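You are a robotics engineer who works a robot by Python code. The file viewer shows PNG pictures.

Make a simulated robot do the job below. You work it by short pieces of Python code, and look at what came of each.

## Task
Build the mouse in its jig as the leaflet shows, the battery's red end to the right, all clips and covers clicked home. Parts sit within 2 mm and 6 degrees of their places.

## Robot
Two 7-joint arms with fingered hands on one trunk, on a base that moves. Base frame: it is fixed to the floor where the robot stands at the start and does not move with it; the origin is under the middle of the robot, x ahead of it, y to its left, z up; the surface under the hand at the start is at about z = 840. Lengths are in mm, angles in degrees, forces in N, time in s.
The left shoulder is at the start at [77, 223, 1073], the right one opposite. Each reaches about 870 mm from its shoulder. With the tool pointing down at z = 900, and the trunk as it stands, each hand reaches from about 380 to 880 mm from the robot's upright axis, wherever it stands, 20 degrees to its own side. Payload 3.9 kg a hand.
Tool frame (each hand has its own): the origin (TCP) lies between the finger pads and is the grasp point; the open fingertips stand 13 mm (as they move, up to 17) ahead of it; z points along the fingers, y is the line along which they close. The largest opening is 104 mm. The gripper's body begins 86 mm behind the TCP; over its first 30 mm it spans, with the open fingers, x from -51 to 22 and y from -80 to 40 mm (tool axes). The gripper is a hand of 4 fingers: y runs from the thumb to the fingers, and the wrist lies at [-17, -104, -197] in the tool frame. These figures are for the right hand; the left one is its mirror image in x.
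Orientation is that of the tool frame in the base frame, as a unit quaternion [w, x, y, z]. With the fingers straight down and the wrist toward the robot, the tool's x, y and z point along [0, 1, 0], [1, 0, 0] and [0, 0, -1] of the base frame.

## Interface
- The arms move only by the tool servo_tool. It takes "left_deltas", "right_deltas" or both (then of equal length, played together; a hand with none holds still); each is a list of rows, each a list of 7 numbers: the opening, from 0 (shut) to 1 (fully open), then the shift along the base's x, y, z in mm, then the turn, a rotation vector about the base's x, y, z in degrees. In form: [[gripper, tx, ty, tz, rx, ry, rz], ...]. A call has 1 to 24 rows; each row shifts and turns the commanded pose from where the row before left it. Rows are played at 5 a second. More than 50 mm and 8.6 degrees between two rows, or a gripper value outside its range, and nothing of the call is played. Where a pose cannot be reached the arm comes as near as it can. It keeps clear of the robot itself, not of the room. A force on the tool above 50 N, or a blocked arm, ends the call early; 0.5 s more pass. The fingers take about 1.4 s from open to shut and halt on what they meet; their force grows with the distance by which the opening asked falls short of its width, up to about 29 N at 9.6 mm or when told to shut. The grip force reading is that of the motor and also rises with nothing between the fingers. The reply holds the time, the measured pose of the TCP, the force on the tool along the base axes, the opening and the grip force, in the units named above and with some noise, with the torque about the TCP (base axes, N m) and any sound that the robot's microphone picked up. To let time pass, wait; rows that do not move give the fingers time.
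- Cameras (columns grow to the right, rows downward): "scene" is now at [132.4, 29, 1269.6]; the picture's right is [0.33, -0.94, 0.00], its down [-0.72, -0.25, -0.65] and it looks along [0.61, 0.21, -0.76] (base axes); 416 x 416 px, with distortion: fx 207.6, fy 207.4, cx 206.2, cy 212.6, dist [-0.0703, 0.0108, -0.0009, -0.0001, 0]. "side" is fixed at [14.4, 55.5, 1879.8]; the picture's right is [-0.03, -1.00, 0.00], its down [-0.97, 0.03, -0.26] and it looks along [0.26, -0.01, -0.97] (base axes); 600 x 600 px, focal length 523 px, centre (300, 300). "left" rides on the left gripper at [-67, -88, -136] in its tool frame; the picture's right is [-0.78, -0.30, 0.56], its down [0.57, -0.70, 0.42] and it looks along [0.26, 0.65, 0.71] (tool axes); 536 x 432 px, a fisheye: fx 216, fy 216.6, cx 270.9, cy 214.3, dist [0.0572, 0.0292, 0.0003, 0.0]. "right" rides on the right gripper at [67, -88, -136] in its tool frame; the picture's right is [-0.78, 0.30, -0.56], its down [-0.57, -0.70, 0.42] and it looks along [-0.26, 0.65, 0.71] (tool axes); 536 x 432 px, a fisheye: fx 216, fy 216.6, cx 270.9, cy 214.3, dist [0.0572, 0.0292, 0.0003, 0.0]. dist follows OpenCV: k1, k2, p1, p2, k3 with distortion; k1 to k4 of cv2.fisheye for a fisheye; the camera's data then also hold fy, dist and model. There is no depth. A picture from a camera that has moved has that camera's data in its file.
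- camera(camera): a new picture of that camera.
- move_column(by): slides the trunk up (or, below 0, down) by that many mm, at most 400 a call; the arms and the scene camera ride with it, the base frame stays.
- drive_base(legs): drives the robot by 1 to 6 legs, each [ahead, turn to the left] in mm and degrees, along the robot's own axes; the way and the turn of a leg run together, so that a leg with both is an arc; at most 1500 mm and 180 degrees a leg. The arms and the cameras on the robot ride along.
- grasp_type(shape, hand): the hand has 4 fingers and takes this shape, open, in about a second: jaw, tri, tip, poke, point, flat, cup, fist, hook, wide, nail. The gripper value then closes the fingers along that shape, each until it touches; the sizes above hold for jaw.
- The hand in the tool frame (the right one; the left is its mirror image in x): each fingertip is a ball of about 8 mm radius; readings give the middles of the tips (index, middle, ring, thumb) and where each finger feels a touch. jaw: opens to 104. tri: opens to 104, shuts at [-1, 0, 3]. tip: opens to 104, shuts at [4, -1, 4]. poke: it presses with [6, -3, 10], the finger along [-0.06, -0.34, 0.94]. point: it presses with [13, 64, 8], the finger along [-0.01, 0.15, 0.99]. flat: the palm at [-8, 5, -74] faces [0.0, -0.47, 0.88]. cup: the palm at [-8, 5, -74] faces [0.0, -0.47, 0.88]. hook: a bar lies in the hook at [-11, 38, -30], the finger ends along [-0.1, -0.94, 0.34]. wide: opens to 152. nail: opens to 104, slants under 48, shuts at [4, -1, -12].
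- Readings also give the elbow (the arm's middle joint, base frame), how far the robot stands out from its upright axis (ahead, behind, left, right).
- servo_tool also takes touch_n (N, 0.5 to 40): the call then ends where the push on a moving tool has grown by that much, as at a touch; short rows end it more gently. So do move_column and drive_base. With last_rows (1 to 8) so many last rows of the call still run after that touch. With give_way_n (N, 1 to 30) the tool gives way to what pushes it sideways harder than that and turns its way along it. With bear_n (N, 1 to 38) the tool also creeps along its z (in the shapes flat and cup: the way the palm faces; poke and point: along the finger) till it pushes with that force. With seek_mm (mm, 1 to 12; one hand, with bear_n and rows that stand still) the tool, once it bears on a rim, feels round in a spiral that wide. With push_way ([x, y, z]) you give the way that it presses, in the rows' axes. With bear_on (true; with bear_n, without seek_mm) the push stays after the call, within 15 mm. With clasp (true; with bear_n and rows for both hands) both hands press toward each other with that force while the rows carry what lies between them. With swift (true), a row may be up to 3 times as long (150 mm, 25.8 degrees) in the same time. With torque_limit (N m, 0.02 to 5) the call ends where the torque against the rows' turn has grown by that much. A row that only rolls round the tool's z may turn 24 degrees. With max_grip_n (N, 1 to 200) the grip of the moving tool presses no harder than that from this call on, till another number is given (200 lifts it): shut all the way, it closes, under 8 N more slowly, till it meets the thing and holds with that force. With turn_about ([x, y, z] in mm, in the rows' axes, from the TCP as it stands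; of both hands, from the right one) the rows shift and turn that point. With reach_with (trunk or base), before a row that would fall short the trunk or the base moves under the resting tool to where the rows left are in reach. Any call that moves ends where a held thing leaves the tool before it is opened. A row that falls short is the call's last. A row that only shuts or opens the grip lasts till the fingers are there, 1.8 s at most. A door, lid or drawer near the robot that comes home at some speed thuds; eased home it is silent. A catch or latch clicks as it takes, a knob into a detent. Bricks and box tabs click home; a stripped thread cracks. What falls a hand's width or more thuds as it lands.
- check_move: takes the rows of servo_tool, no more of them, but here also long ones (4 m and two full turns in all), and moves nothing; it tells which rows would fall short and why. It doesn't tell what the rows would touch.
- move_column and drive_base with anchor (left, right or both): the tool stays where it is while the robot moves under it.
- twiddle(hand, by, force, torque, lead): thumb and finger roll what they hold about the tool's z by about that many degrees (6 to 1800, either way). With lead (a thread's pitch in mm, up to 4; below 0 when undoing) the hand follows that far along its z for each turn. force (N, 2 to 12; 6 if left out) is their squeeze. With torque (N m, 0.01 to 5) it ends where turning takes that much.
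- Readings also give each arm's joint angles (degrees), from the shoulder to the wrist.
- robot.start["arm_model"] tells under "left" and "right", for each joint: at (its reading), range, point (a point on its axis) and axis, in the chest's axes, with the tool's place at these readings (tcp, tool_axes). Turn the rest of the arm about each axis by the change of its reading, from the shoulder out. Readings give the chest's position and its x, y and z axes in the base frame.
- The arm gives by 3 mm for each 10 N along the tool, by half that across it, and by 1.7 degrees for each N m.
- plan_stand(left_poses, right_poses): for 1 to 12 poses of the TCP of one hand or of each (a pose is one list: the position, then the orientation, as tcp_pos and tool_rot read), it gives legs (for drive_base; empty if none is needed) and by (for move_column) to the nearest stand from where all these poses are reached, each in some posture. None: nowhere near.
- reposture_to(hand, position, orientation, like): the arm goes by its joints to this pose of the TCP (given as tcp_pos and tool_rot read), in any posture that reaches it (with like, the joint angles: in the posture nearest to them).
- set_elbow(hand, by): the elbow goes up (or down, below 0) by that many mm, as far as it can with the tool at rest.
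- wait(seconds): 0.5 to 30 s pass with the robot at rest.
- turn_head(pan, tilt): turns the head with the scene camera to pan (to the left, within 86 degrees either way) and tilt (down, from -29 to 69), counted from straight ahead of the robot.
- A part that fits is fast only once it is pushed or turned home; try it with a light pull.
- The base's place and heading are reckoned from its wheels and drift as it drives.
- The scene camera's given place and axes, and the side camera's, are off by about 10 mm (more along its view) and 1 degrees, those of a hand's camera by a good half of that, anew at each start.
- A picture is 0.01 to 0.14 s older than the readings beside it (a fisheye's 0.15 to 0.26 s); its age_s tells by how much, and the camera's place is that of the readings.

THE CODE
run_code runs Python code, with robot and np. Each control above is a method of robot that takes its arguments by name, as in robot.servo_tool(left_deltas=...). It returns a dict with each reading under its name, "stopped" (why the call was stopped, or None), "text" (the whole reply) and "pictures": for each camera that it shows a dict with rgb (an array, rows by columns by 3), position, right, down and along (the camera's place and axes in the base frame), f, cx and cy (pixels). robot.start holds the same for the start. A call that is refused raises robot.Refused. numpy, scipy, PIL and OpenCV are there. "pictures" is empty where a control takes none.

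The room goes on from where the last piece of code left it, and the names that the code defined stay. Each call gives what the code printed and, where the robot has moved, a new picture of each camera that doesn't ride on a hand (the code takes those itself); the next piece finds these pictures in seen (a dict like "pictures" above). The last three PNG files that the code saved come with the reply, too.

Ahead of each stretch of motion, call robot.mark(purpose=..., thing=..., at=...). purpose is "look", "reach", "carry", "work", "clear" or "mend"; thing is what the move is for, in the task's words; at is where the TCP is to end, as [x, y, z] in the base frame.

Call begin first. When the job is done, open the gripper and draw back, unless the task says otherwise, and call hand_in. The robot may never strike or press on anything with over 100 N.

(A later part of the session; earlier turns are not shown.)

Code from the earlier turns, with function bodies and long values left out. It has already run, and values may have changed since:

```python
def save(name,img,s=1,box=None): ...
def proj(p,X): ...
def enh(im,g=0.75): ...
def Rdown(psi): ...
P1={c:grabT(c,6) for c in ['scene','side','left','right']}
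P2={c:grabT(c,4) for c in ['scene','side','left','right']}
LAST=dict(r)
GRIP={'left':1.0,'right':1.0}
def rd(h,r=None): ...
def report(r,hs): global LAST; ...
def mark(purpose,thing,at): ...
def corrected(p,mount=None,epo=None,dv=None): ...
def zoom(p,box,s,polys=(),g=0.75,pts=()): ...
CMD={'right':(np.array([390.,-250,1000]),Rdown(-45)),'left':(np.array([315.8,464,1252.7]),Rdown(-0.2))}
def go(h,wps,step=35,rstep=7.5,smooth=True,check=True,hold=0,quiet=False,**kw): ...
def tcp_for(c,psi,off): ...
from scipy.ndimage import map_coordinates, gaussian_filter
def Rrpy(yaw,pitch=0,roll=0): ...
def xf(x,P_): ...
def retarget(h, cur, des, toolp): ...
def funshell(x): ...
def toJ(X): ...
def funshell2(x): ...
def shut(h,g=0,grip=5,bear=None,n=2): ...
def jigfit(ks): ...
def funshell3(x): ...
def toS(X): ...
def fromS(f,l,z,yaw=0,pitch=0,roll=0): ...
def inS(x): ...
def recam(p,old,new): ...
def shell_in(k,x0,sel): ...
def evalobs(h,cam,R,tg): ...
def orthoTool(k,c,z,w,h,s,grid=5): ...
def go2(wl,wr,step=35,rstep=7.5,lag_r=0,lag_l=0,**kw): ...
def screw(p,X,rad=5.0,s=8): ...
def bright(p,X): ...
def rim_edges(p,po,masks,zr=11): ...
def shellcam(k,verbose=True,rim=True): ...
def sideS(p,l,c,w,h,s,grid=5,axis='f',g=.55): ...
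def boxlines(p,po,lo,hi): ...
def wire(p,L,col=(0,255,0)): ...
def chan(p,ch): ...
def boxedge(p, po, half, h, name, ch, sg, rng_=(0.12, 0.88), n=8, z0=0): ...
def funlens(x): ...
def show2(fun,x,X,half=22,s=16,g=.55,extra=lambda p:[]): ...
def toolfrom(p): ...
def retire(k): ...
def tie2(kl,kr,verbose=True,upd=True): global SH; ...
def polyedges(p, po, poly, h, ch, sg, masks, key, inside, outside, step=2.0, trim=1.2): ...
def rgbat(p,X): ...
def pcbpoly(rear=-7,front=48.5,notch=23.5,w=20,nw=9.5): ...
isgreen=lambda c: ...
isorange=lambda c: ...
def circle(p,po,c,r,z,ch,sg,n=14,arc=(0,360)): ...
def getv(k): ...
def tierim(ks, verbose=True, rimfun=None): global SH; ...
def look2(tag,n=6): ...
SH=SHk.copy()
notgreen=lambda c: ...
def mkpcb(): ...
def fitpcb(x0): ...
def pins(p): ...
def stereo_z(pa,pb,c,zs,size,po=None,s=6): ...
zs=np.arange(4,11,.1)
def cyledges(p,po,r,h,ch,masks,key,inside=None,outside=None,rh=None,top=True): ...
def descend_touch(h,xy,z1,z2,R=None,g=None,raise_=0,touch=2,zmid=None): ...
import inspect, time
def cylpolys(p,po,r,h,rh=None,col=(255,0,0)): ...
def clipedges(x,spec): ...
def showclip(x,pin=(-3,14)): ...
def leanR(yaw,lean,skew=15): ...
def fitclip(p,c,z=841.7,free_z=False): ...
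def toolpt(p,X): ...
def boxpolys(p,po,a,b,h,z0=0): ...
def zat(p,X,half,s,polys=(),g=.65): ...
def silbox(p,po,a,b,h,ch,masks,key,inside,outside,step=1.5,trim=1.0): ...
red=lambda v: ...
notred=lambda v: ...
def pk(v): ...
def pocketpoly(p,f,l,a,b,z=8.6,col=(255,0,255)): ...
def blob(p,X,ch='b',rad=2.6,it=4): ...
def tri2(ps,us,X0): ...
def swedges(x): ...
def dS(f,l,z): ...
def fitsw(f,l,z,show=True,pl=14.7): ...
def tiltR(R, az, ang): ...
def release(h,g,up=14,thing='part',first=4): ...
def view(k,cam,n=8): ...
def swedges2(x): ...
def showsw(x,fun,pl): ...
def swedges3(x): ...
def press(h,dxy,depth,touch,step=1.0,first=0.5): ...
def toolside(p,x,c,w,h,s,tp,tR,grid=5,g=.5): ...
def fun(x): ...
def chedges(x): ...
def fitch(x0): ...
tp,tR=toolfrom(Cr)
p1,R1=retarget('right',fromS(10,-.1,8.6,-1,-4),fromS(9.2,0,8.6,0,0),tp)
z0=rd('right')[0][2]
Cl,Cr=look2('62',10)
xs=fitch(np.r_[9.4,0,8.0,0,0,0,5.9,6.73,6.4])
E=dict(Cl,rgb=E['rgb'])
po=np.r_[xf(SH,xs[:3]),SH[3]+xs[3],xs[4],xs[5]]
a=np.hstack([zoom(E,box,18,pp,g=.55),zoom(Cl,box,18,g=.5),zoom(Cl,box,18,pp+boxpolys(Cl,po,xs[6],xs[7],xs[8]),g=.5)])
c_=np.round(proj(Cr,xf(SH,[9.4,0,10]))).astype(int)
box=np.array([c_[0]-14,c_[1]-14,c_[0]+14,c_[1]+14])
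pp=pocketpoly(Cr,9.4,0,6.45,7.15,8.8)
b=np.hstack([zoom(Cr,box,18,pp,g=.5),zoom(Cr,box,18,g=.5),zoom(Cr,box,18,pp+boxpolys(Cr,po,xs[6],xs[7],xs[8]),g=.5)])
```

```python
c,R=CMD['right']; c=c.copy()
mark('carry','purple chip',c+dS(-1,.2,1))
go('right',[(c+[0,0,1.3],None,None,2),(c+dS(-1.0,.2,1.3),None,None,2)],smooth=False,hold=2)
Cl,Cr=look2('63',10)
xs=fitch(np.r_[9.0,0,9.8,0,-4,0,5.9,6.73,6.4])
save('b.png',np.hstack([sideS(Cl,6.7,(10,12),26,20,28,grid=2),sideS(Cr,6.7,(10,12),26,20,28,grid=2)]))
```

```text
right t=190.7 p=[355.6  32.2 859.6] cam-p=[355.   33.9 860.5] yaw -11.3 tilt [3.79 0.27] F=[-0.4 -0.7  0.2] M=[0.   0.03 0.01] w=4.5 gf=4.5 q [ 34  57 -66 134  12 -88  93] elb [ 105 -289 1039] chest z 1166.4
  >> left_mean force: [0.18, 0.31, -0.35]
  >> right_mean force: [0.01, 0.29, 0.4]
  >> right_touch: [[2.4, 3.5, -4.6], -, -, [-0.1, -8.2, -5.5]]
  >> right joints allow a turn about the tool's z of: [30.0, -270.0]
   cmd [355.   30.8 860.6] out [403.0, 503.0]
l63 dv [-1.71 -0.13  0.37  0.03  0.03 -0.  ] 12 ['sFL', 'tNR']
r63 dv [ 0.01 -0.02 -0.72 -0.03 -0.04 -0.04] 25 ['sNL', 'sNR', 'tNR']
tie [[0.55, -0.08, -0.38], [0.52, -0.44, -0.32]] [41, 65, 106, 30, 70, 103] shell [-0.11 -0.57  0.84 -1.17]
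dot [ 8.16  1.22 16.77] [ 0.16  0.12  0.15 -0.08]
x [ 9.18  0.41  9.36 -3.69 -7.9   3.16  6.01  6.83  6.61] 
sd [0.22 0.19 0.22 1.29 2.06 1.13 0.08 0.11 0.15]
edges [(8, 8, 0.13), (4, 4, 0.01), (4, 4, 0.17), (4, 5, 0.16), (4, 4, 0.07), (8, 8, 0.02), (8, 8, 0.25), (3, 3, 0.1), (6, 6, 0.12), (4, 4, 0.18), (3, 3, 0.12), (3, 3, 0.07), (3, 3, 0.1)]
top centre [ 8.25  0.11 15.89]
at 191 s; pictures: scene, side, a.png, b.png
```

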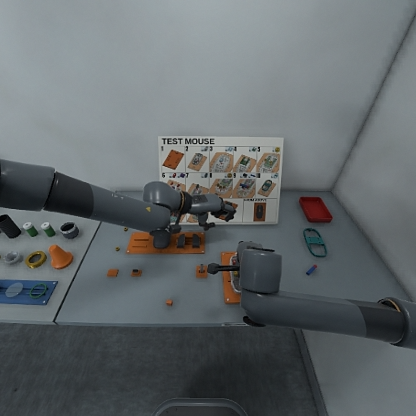

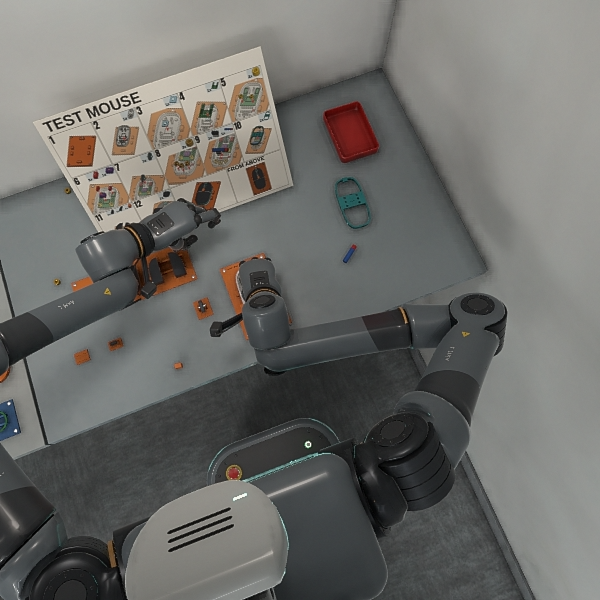

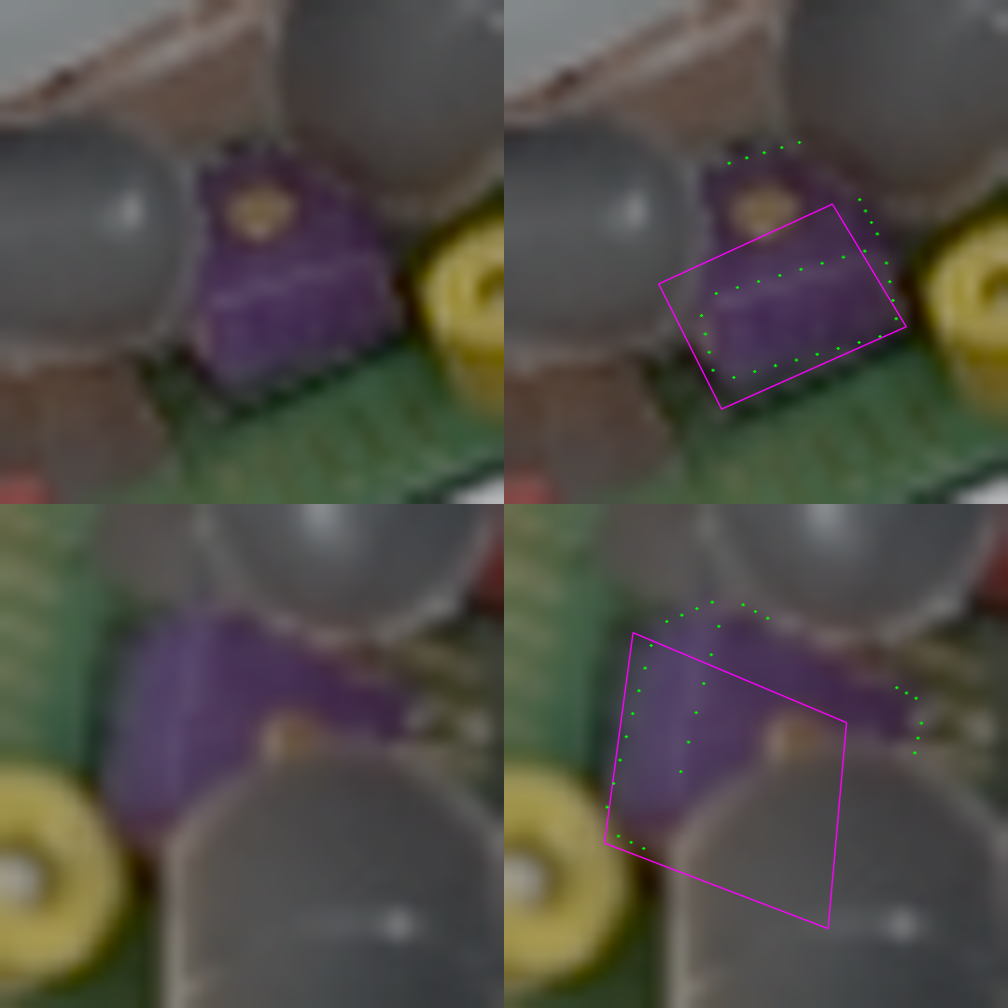

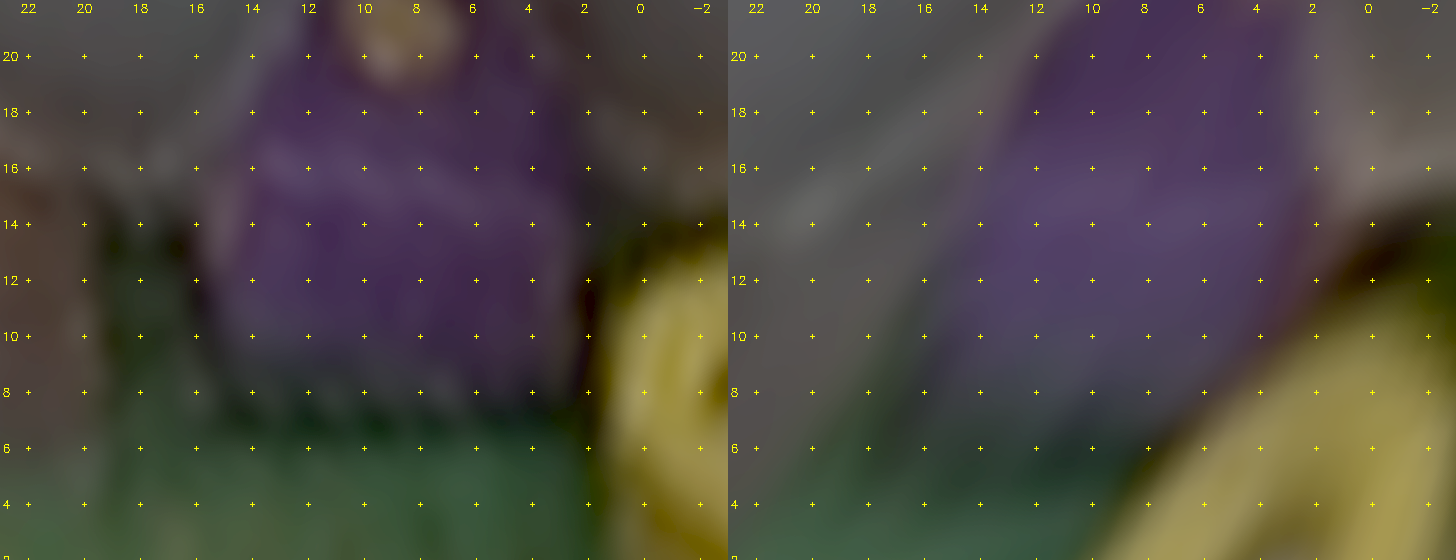

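```python
tp,tR=toolfrom(Cr)
p1,R1=retarget('right',fromS(9.15,.3,9.4,-2.6,0),fromS(9.1,0,9.4,0,0),tp); print(p1-CMD['right'][0])
mark('work','purple chip',p1-[0,0,2]); z0=rd('right')[0][2]
r=go('right',[(p1,R1,None,1.0),(p1-[0,0,7],None,None,1.0)],rstep=3,smooth=False,touch_n=7)
CMD['right']=(np.r_[p1[:2],CMD['right'][0][2]],R1); print('sank',rd('right')[0][2]-z0)
time.sleep(.3)
Cl,Cr=look2('64',10)
xs=fitch(np.r_[9.2,0,8.0,0,-3,0,5.9,6.73,6.4])
save('b.png',np.hstack([sideS(Cl,6.7,(10,12),26,20,28,grid=2),sideS(Cr,6.7,(10,12),26,20,28,grid=2)]))
```

```text
[ 0.06630736 -0.24075949  0.        ]
right t=192.8 p=[354.8  32.2 858.4] cam-p=[355.1  34.5 858.9] yaw -8.7 tilt [4.25 0.64] F=[ 1.  -0.2  2.1] M=[-0.01 -0.02 -0.03] w=4.6 gf=4.4 q [ 34  59 -66 135  11 -86  91] elb [ 102 -295 1040] chest z 1166.4
  >> right_touch: [[2.3, 5.1, -5.2], -, -, [3.1, -9.1, -5.1]]
  >> right joints allow a turn about the tool's z of: [70.0, -270.0]
  >> stopped in row 8 (right hand): the force on the tool changed by as much as was asked; the commanded pose now lies on the row's line, as far along as the tool got
  STOPPED: stopped in row 8 (right hand): the force on the tool changed by as much as was asked; the commanded pose now lies on the row's line, as far along as the tool got
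   cmd [354.8  32.2 858.4] out [403.0, 507.0]
sank -1.2000000000000455
l64 dv [-1.3  -0.24 -0.07  0.04  0.04  0.01] 12 ['sFL', 'tNR']
r64 dv [ 0.31 -0.85 -0.19 -0.04 -0.03  0.03] 26 ['sNL', 'sNR', 'tNR']
tie [[-0.11, 0.16, -0.34], [-0.15, -0.29, -0.32]] [40, 66, 109, 29, 70, 103] shell [ 0.02 -0.51  0.84 -0.92]
dot [ 8.45  0.79 16.35] [ 0.02  0.01  0.01 -0.01]
x [ 8.98  0.09  8.79  0.2  -4.84  2.32  5.89  6.85  6.69] 
sd [0.23 0.2  0.24 1.31 2.23 1.16 0.08 0.12 0.16]
edges [(8, 8, 0.56), (3, 4, 0.08), (4, 4, 0.12), (5, 5, 0.1), (4, 4, 0.11), (8, 8, 0.15), (8, 8, 0.19), (2, 3, 0.23), (5, 6, 0.12), (4, 4, 0.22), (3, 3, 0.02), (3, 3, 0.13), (3, 3, 0.03)]
top centre [ 8.41 -0.18 15.45]
at 193 s; pictures: scene, side, a.png, b.png
```

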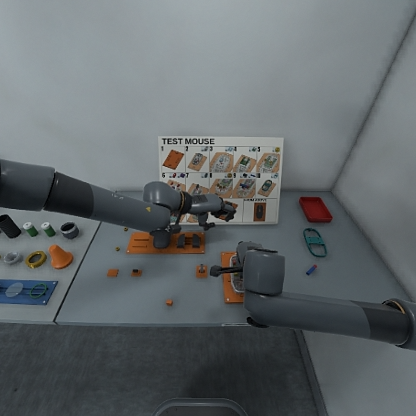

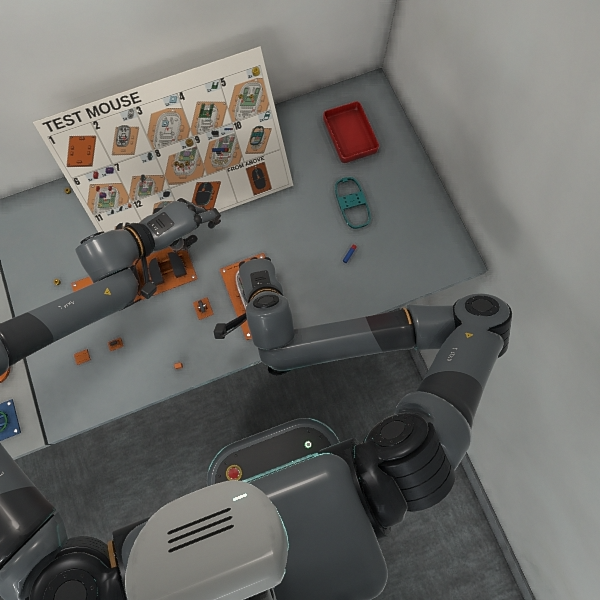

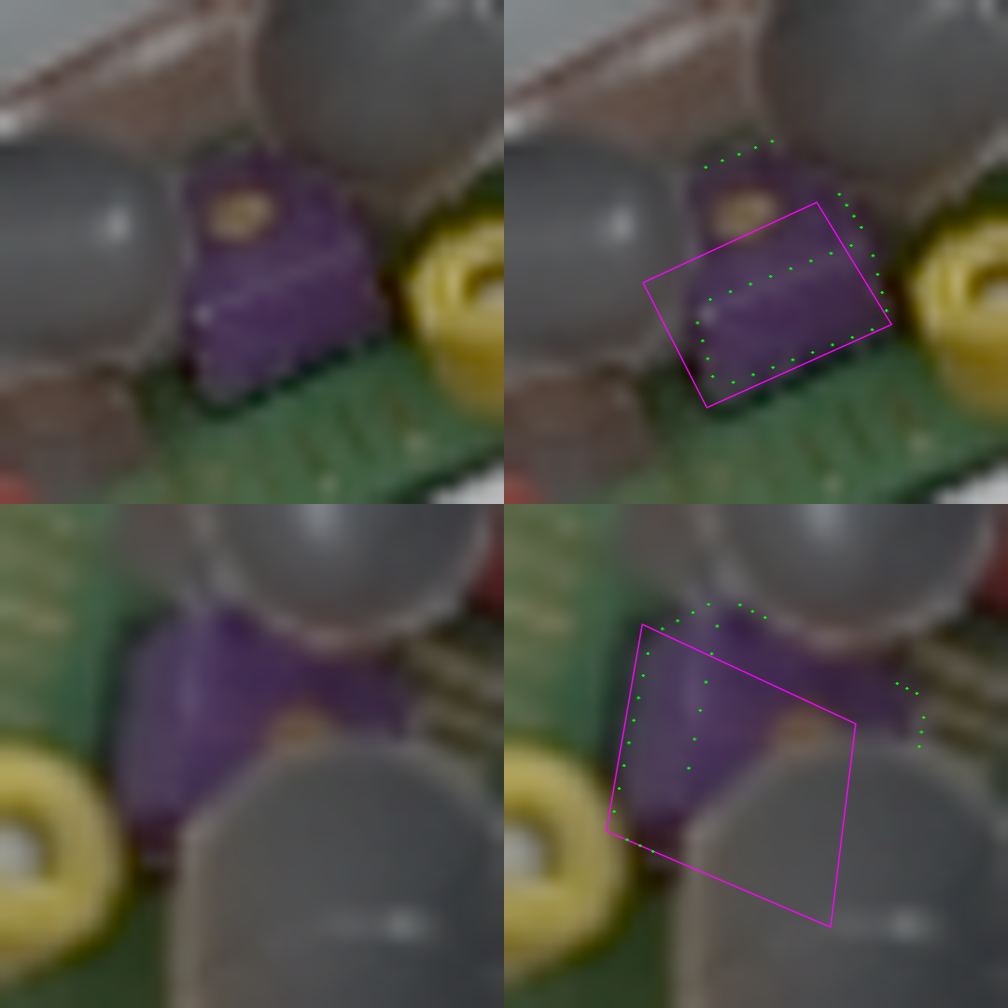

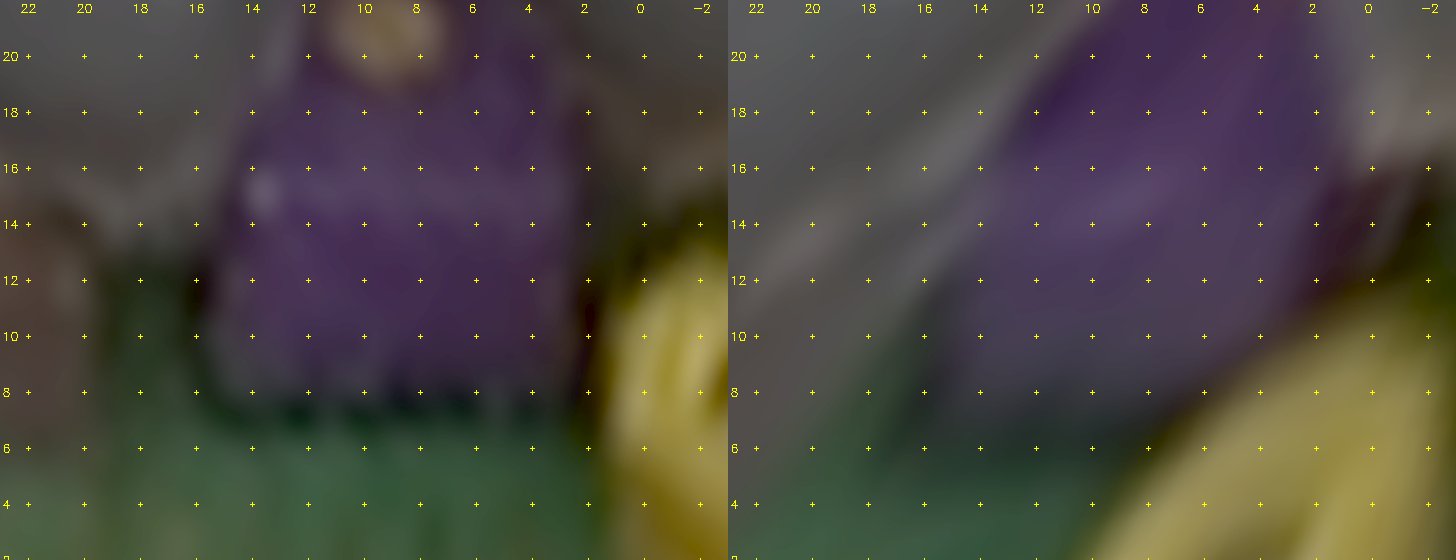

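```python
c,R=CMD['right']; z0=rd('right')[0][2]
mark('work','purple chip',c-[0,0,1])
r=robot.servo_tool(right_deltas=[[0,0,0,0,0,0,0]]*5,bear_n=11); report(r,['right']); print('sank',rd('right')[0][2]-z0)
CMD['right']=(np.r_[c[:2],rd('right')[0][2]],R)
time.sleep(.3)
Cl,Cr=look2('65',10)
xs=fitch(np.r_[9.2,0,8.0,0,-3,0,5.9,6.73,6.4])
save('b.png',np.vstack([np.hstack([sideS(Cl,6.7,(10,12),26,20,28,grid=2),sideS(Cr,6.7,(10,12),26,20,28,grid=2)])[:,:1350],sideS(Cl,8.5,(12,18),90,36,15,grid=5)]))
```

```text
right t=193.9 p=[356.5  32.6 858.1] cam-p=[354.8  34.4 857.3] yaw -8.7 tilt [4.77 0.73] F=[-0.5 -1.7 10.9] M=[ 0.08 -0.06  0.01] w=6.2 gf=5.0 q [ 34  58 -66 134  10 -85  91] elb [ 103 -293 1040] chest z 1168.0
  >> left_mean force: [-0.01, 0.15, -0.08]
  >> right_mean force: [0.03, -1.22, 8.24]
  >> right_touch: [[5.8, 9.1, -6.7], -, -, [3.4, -8.4, -4.7]]
  >> right joints allow a turn about the tool's z of: [70.0, -270.0]
sank -0.2999999999999545
l65 dv [-1.32  0.17  0.56  0.01  0.04  0.06] 12 ['sFL', 'tNR']
r65 dv [ 0.87 -0.54  0.77 -0.03  0.05  0.02] 28 ['sNL', 'sNR', 'tNR']
tie [[0.09, -0.01, -0.44], [-0.07, -0.22, 0.02]] [39, 66, 105, 33, 70, 112] shell [ 0.01 -0.4   0.84 -0.79]
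dot [ 8.27  0.55 15.93] [ 0.04  0.03  0.04 -0.02]
x [ 9.01  0.09  8.14  1.82 -5.08  4.29  5.89  6.9   6.7 ] 
sd [0.24 0.2  0.26 1.29 2.18 1.19 0.1  0.12 0.16]
edges [(8, 8, 0.29), (4, 4, 0.82), (4, 4, 0.15), (4, 5, 0.21), (4, 4, 0.12), (8, 8, 0.14), (8, 8, 0.26), (3, 3, 0.14), (6, 6, 0.12), (4, 4, 0.09), (3, 3, 0.41), (3, 3, 0.0), (3, 3, 0.2)]
top centre [ 8.43 -0.43 14.8 ]
at 194 s; pictures: scene, side, a.png, b.png
```

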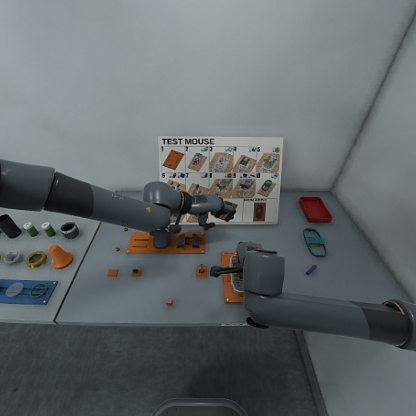

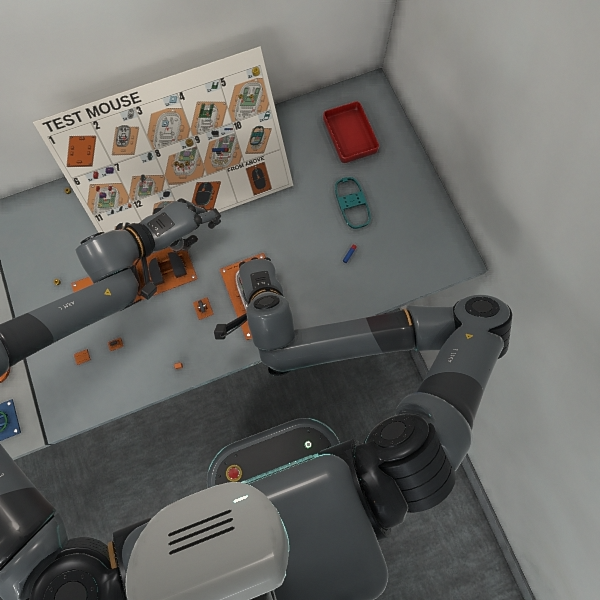

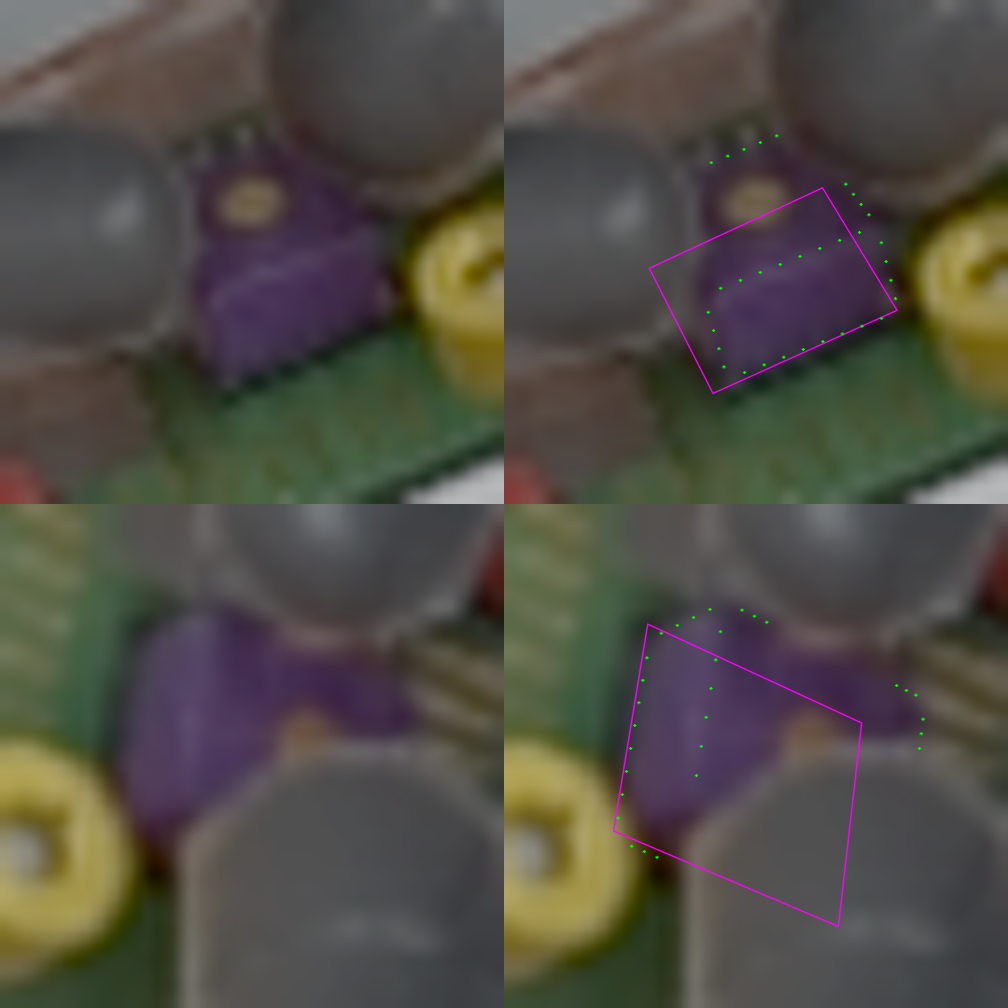

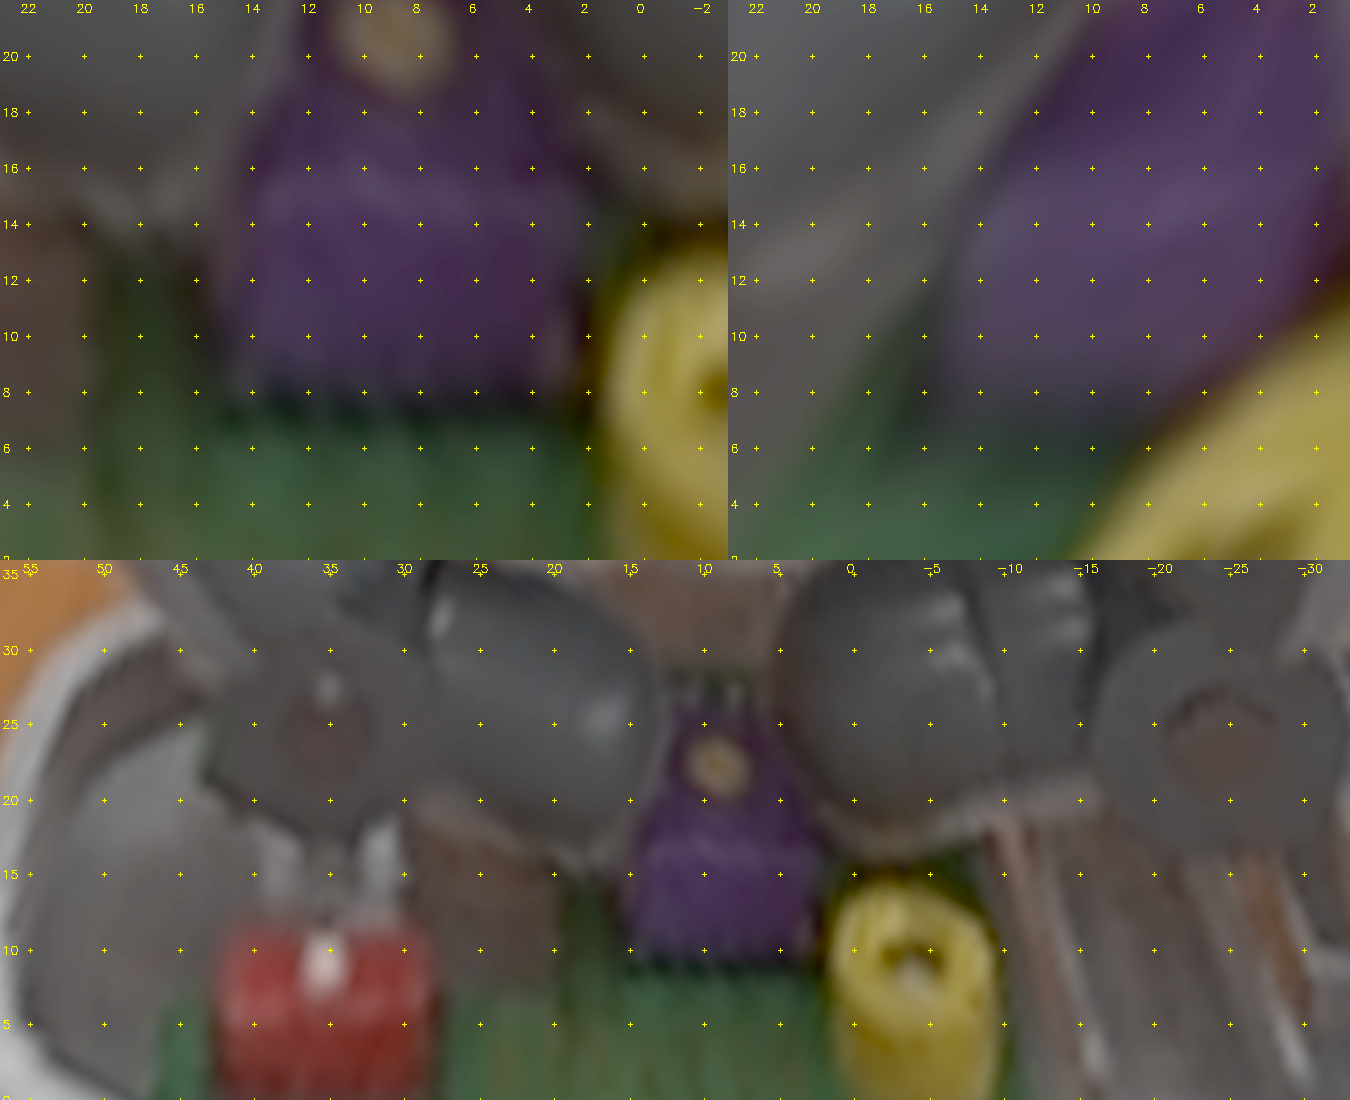

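```python
SH_=SH.copy(); A_,B_=tierim(['l60','r60'])
a=np.hstack([sideS(A_,6.0,(10,17),26,20,28,grid=2),sideS(B_,6.0,(10,17),26,20,28,grid=2)])
def prof(p,l,f0,f1,zs,ch):
    R=Rrpy(*SH[3:6]); im=chan(p,ch); out=[]
    for z in zs:
        u=proj(p,xf(SH,np.c_[np.linspace(f0,f1,20),np.full(20,l),np.full(20,z)])); out.append(map_coordinates(im,[u[:,1],u[:,0]],order=3).mean())
    return np.array(out)
import matplotlib; matplotlib.use('Agg')
zs=np.arange(-4,14,.1)
P1=[prof(p,6.0,6,13,zs+13.25,'y') for p in (A_,B_)]
SH=SH_
P2=[prof(p,6.75,5.5,12.5,zs+7.8,'y') for p in (Cl,Cr)]
for P_ in P1+P2: print(np.round(P_[::5]).astype(int).tolist())
print(np.round(zs[::5],1).tolist())
save('a.png',a)
```

```text
tie [[-0.39, 0.41, -0.45], [-0.45, 0.1, -0.05]] [42, 65, 108, 37, 71, 114] shell [ 0.42 -0.66  0.84 -1.16]
Traceback (most recent call last):
  File "code131", line 8, in <module>
    import matplotlib; matplotlib.use('Agg')
    ^^^^^^^^^^^^^^^^^
ModuleNotFoundError: No module named 'matplotlib'
at 194 s; pictures: none, as the robot has not moved
```

```python
zs=np.arange(-4,16,.5)
P1=[prof(p,6.0,7,12,zs+13.25,'y') for p in (A_,B_)]
SH=SH_
P2=[prof(p,6.75,6.3,11.3,zs+7.8,'y') for p in (Cl,Cr)]
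print('z   freeL nowL | freeR nowR')
for i,z in enumerate(zs): print(z,*[int(P_[i]) for P_ in (P1[0],P2[0],P1[1],P2[1])])
save('a.png',a)
```

```text
z   freeL nowL | freeR nowR
-4.0 12 21 17 49
-3.5 11 20 17 44
-3.0 10 20 17 37
-2.5 9 19 18 29
-2.0 8 17 19 22
-1.5 7 13 20 16
-1.0 9 8 22 14
-0.5 13 6 25 14
0.0 20 9 28 17
0.5 26 13 31 20
1.0 28 15 35 23
1.5 29 17 37 26
2.0 29 19 39 28
2.5 29 20 39 29
3.0 29 21 39 29
3.5 29 22 39 30
4.0 30 22 39 30
4.5 31 23 39 31
5.0 31 23 40 32
5.5 34 24 39 33
6.0 37 25 38 35
6.5 37 28 36 36
7.0 33 30 34 36
7.5 28 30 33 35
8.0 25 27 31 33
8.5 25 24 29 30
9.0 24 22 28 28
9.5 23 22 27 25
10.0 22 21 26 23
10.5 24 19 25 22
11.0 27 20 25 21
11.5 29 24 26 20
12.0 29 29 27 21
12.5 27 32 27 21
13.0 24 32 27 23
13.5 21 31 27 24
14.0 18 28 26 26
14.5 16 22 26 27
15.0 16 17 26 27
15.5 17 15 25 27
at 194 s; pictures: a.png
```

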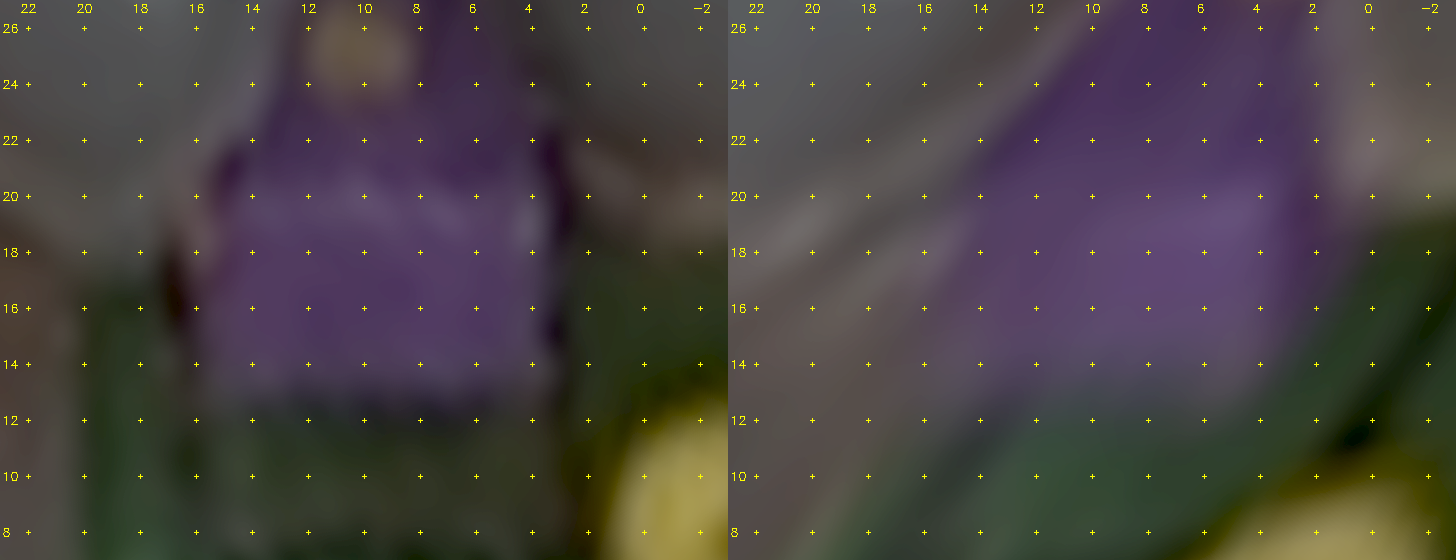

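```python
c,R=CMD['right']; c=c.copy()
mark('clear','purple chip',c+[0,0,22])
r=robot.servo_tool(right_deltas=[[0.1,0,0,2.5,0,0,0],[0.1,0,0,3,0,0,0],[0.1,0,0,9,0,0,0],[0.1,0,0,11,0,0,0],[0.1,0,0,0,0,0,0],[0.1,0,0,0,0,0,0]]); GRIP['right']=.1; report(r,['right'])
CMD['right']=(np.r_[c[:2],rd('right')[0][2]],R)
Cl,Cr=look2('66',12)
xs=fitch(np.r_[9.0,0,8.3,0,0,0,5.9,6.73,6.4])
save('b.png',np.hstack([sideS(Cl,6.7,(10,12),26,20,28,grid=2),sideS(Cr,6.7,(10,12),26,20,28,grid=2)]))
```

```text
right t=195.5 p=[355.9  29.5 877.4] cam-p=[355.3  32.2 879.2] yaw -8.8 tilt [4.25 0.51] F=[ 0.5 -1.2  0.2] M=[-0.04  0.01 -0.02] w=10.7 gf=0.0 q [ 34  59 -64 137  14 -88  90] elb [ 103 -294 1045] chest z 1167.1
  >> left_mean force: [-0.1, 0.33, -0.2]
  >> right_mean force: [-0.12, -0.33, 0.14]
  >> right joints allow a turn about the tool's z of: [70.0, -270.0]
l66 dv [-0.74 -0.74  0.53 -0.    0.04  0.04] 12 ['sFL', 'tNR']
r66 dv [ 0.03  0.21 -1.44  0.01  0.07  0.11] 29 ['batt', 'sNL', 'sNR', 'tNR']
tie [[-0.04, 0.37, -0.2], [0.0, -0.23, -0.34]] [48, 66, 123, 34, 70, 109] shell [ 0.03 -0.47  0.84 -0.83]
dot [ 8.56 -0.01 16.08] [ 0.01  0.01  0.01 -0.01]
x [8.31 0.3  9.24 1.64 2.04 4.33 5.97 6.7  6.63] 
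sd [0.24 0.22 0.28 1.55 2.12 1.43 0.09 0.13 0.15]
edges [(8, 8, 0.11), (4, 4, 0.06), (4, 4, 0.11), (5, 5, 0.14), (4, 4, 0.12), (8, 8, 0.17), (8, 8, 0.25), (3, 3, 0.35), (0, 6, None), (4, 4, 0.13), (3, 3, 0.23), (3, 3, 0.13), (3, 3, 0.11)]
top centre [ 8.56 -0.19 15.85]
at 196 s; pictures: scene, side, a.png, b.png
```

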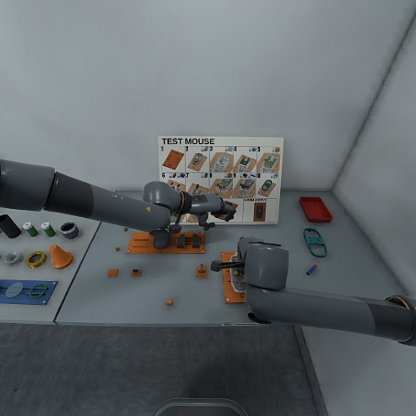

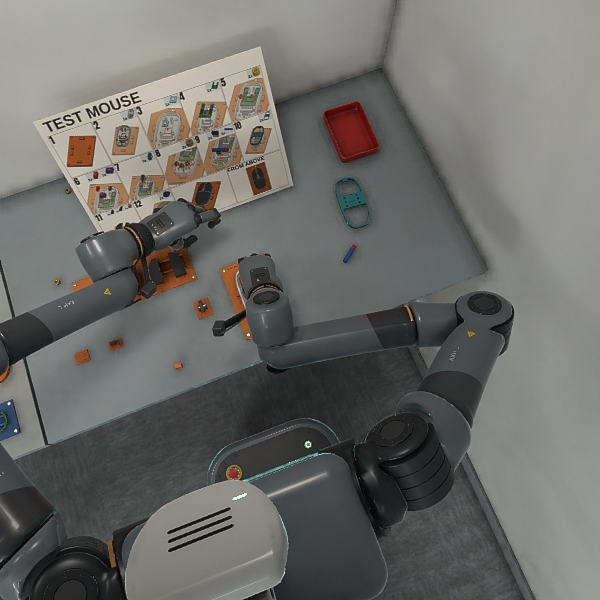

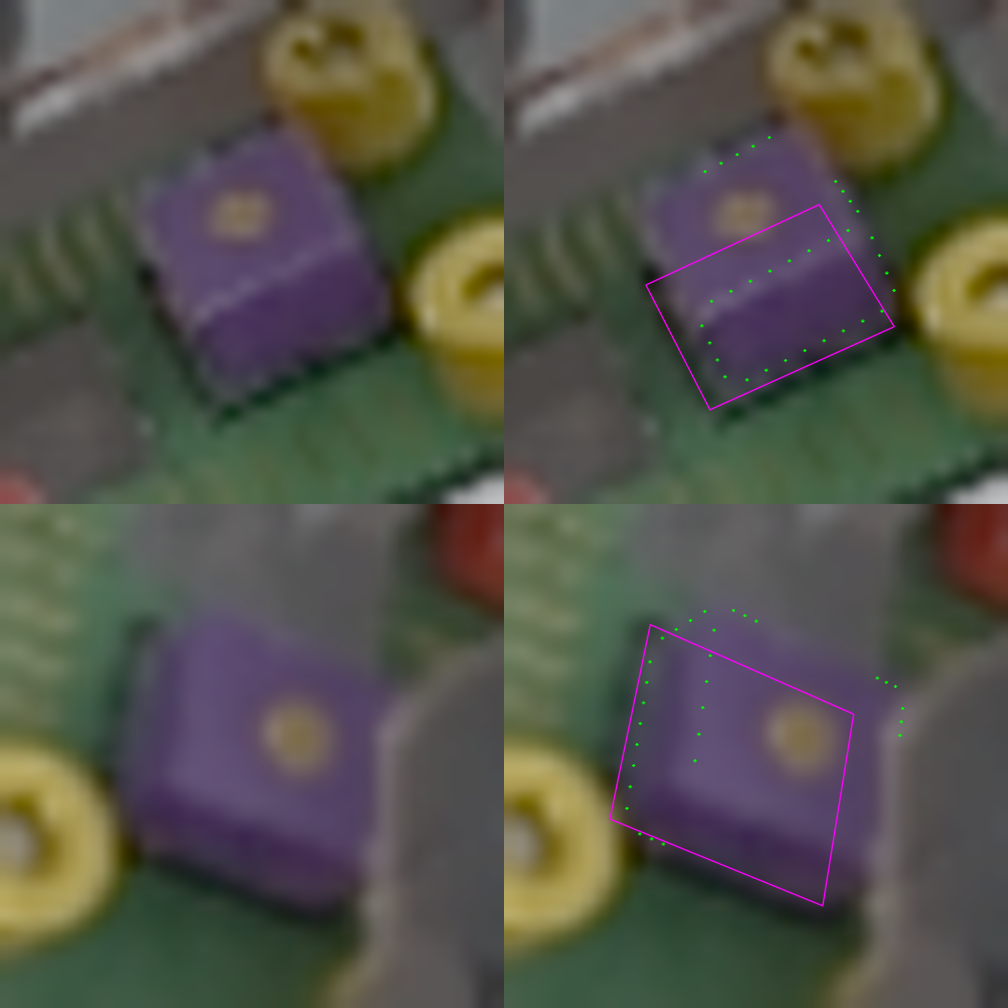

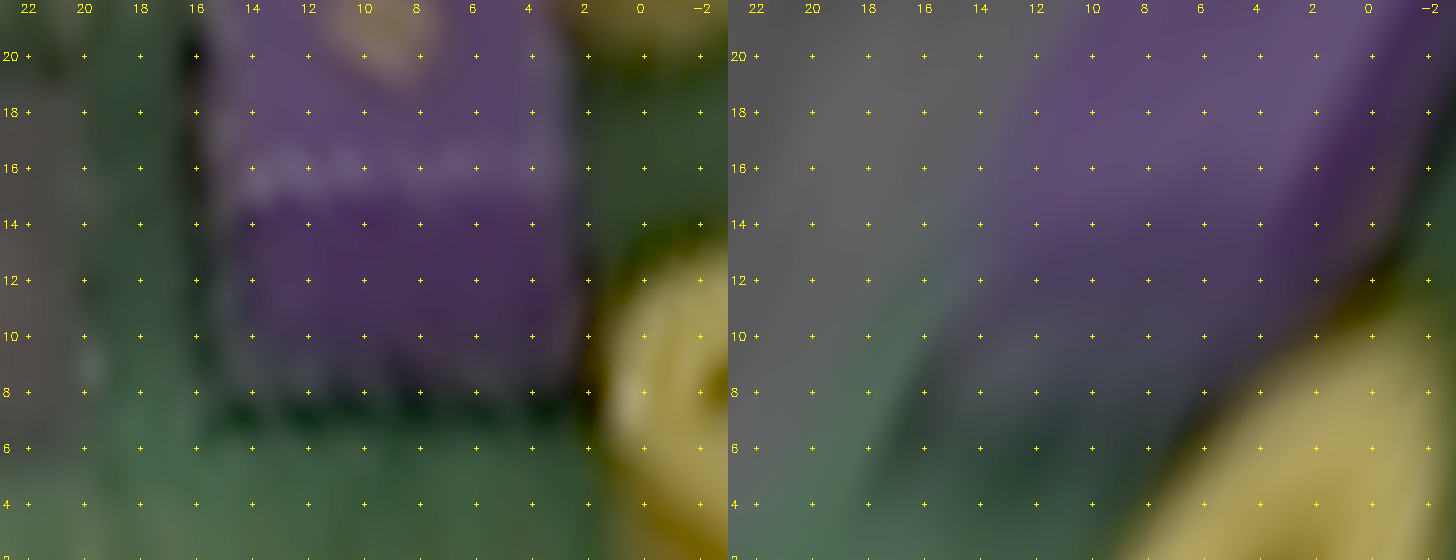

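```python
c,R=CMD['right']; c=c.copy()
RP=Rdown(-5)
tip=np.array([6,-3,10.])
pH=tcp_for(xf(SH,[10.5,-1.5,15.7+18]),RP,tip)+[0.8,-2,0]; print(pH,c)
mark('reach','purple chip',pH-[0,0,18])
go('right',[(pH,RP,None,10)])
r=robot.grasp_type(shape='poke',hand='right'); GRIP['right']=1.0; report(r,['right']); print(r['right_fingertips'],r['right_width'])
time.sleep(.3)
Cl,Cr=look2('67',8)
tp,tR=toolfrom(Cr); print('tip',toS(tp+tR@tip),'ball',toS(tp+tR@np.array(r['right_fingertips'][0])))
save('a.png',np.hstack([zat(p,xf(SH,[10,0,25]),50,7,g=.55) for p in (Cl,Cr)])); save('b.png',np.hstack([enh(Cl['rgb'],.7),enh(Cr['rgb'],.7)]),1.4)
```

```text
[358.53951494  26.25832934 892.81294274] [355.0170231   30.51470466 877.4       ]
right t=196.3 p=[360.3  26.6 893. ] cam-p=[357.3  28.4 892.9] yaw -5.3 tilt [-0.07  0.29] F=[-0.7  0.5 -0.4] M=[-0.03 -0.01 -0.03] w=10.8 gf=0.0 q [ 37  61 -59 137  24 -87  84] elb [ 109 -299 1062] chest z 1167.1
  >> right joints allow a turn about the tool's z of: [80.0, -260.0]
   cmd [358.5  26.3 892.8] out [403.0, 515.0]
right t=197.9 p=[360.6  26.7 892.8] cam-p=[357.5  28.6 892.7] yaw -5.3 tilt [0.02 0.32] F=[-0.5 -0.6  0.1] M=[ 0.    0.   -0.02] w=0.2 gf=0.2 q [ 37  61 -59 137  24 -87  84] elb [ 108 -298 1062] chest z 1167.1
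[[5.3, -5.6, 0.4], [-10.8, -2.5, -41.3], [-30.0, -6.7, -50.6], [17.7, 3.5, -34.4]] 0.2
l67 dv [-0.85 -0.81  0.52 -0.01  0.04  0.03] 12 ['sFL', 'tNR']
r67 dv [ 0.84  0.22  0.18  0.04  0.04 -0.01] 31 ['batt', 'sFL', 'sNL', 'sNR', 'tNR']
tie [[-0.05, 0.26, -0.26], [-0.01, -0.28, -0.39]] [53, 66, 139, 53, 67, 120] shell [ 0.06 -0.46  0.84 -0.87]
tip [11.06 -1.03 33.33] ball [ 8.41 -1.53 42.93]
at 198 s; pictures: scene, side, a.png, b.png
```

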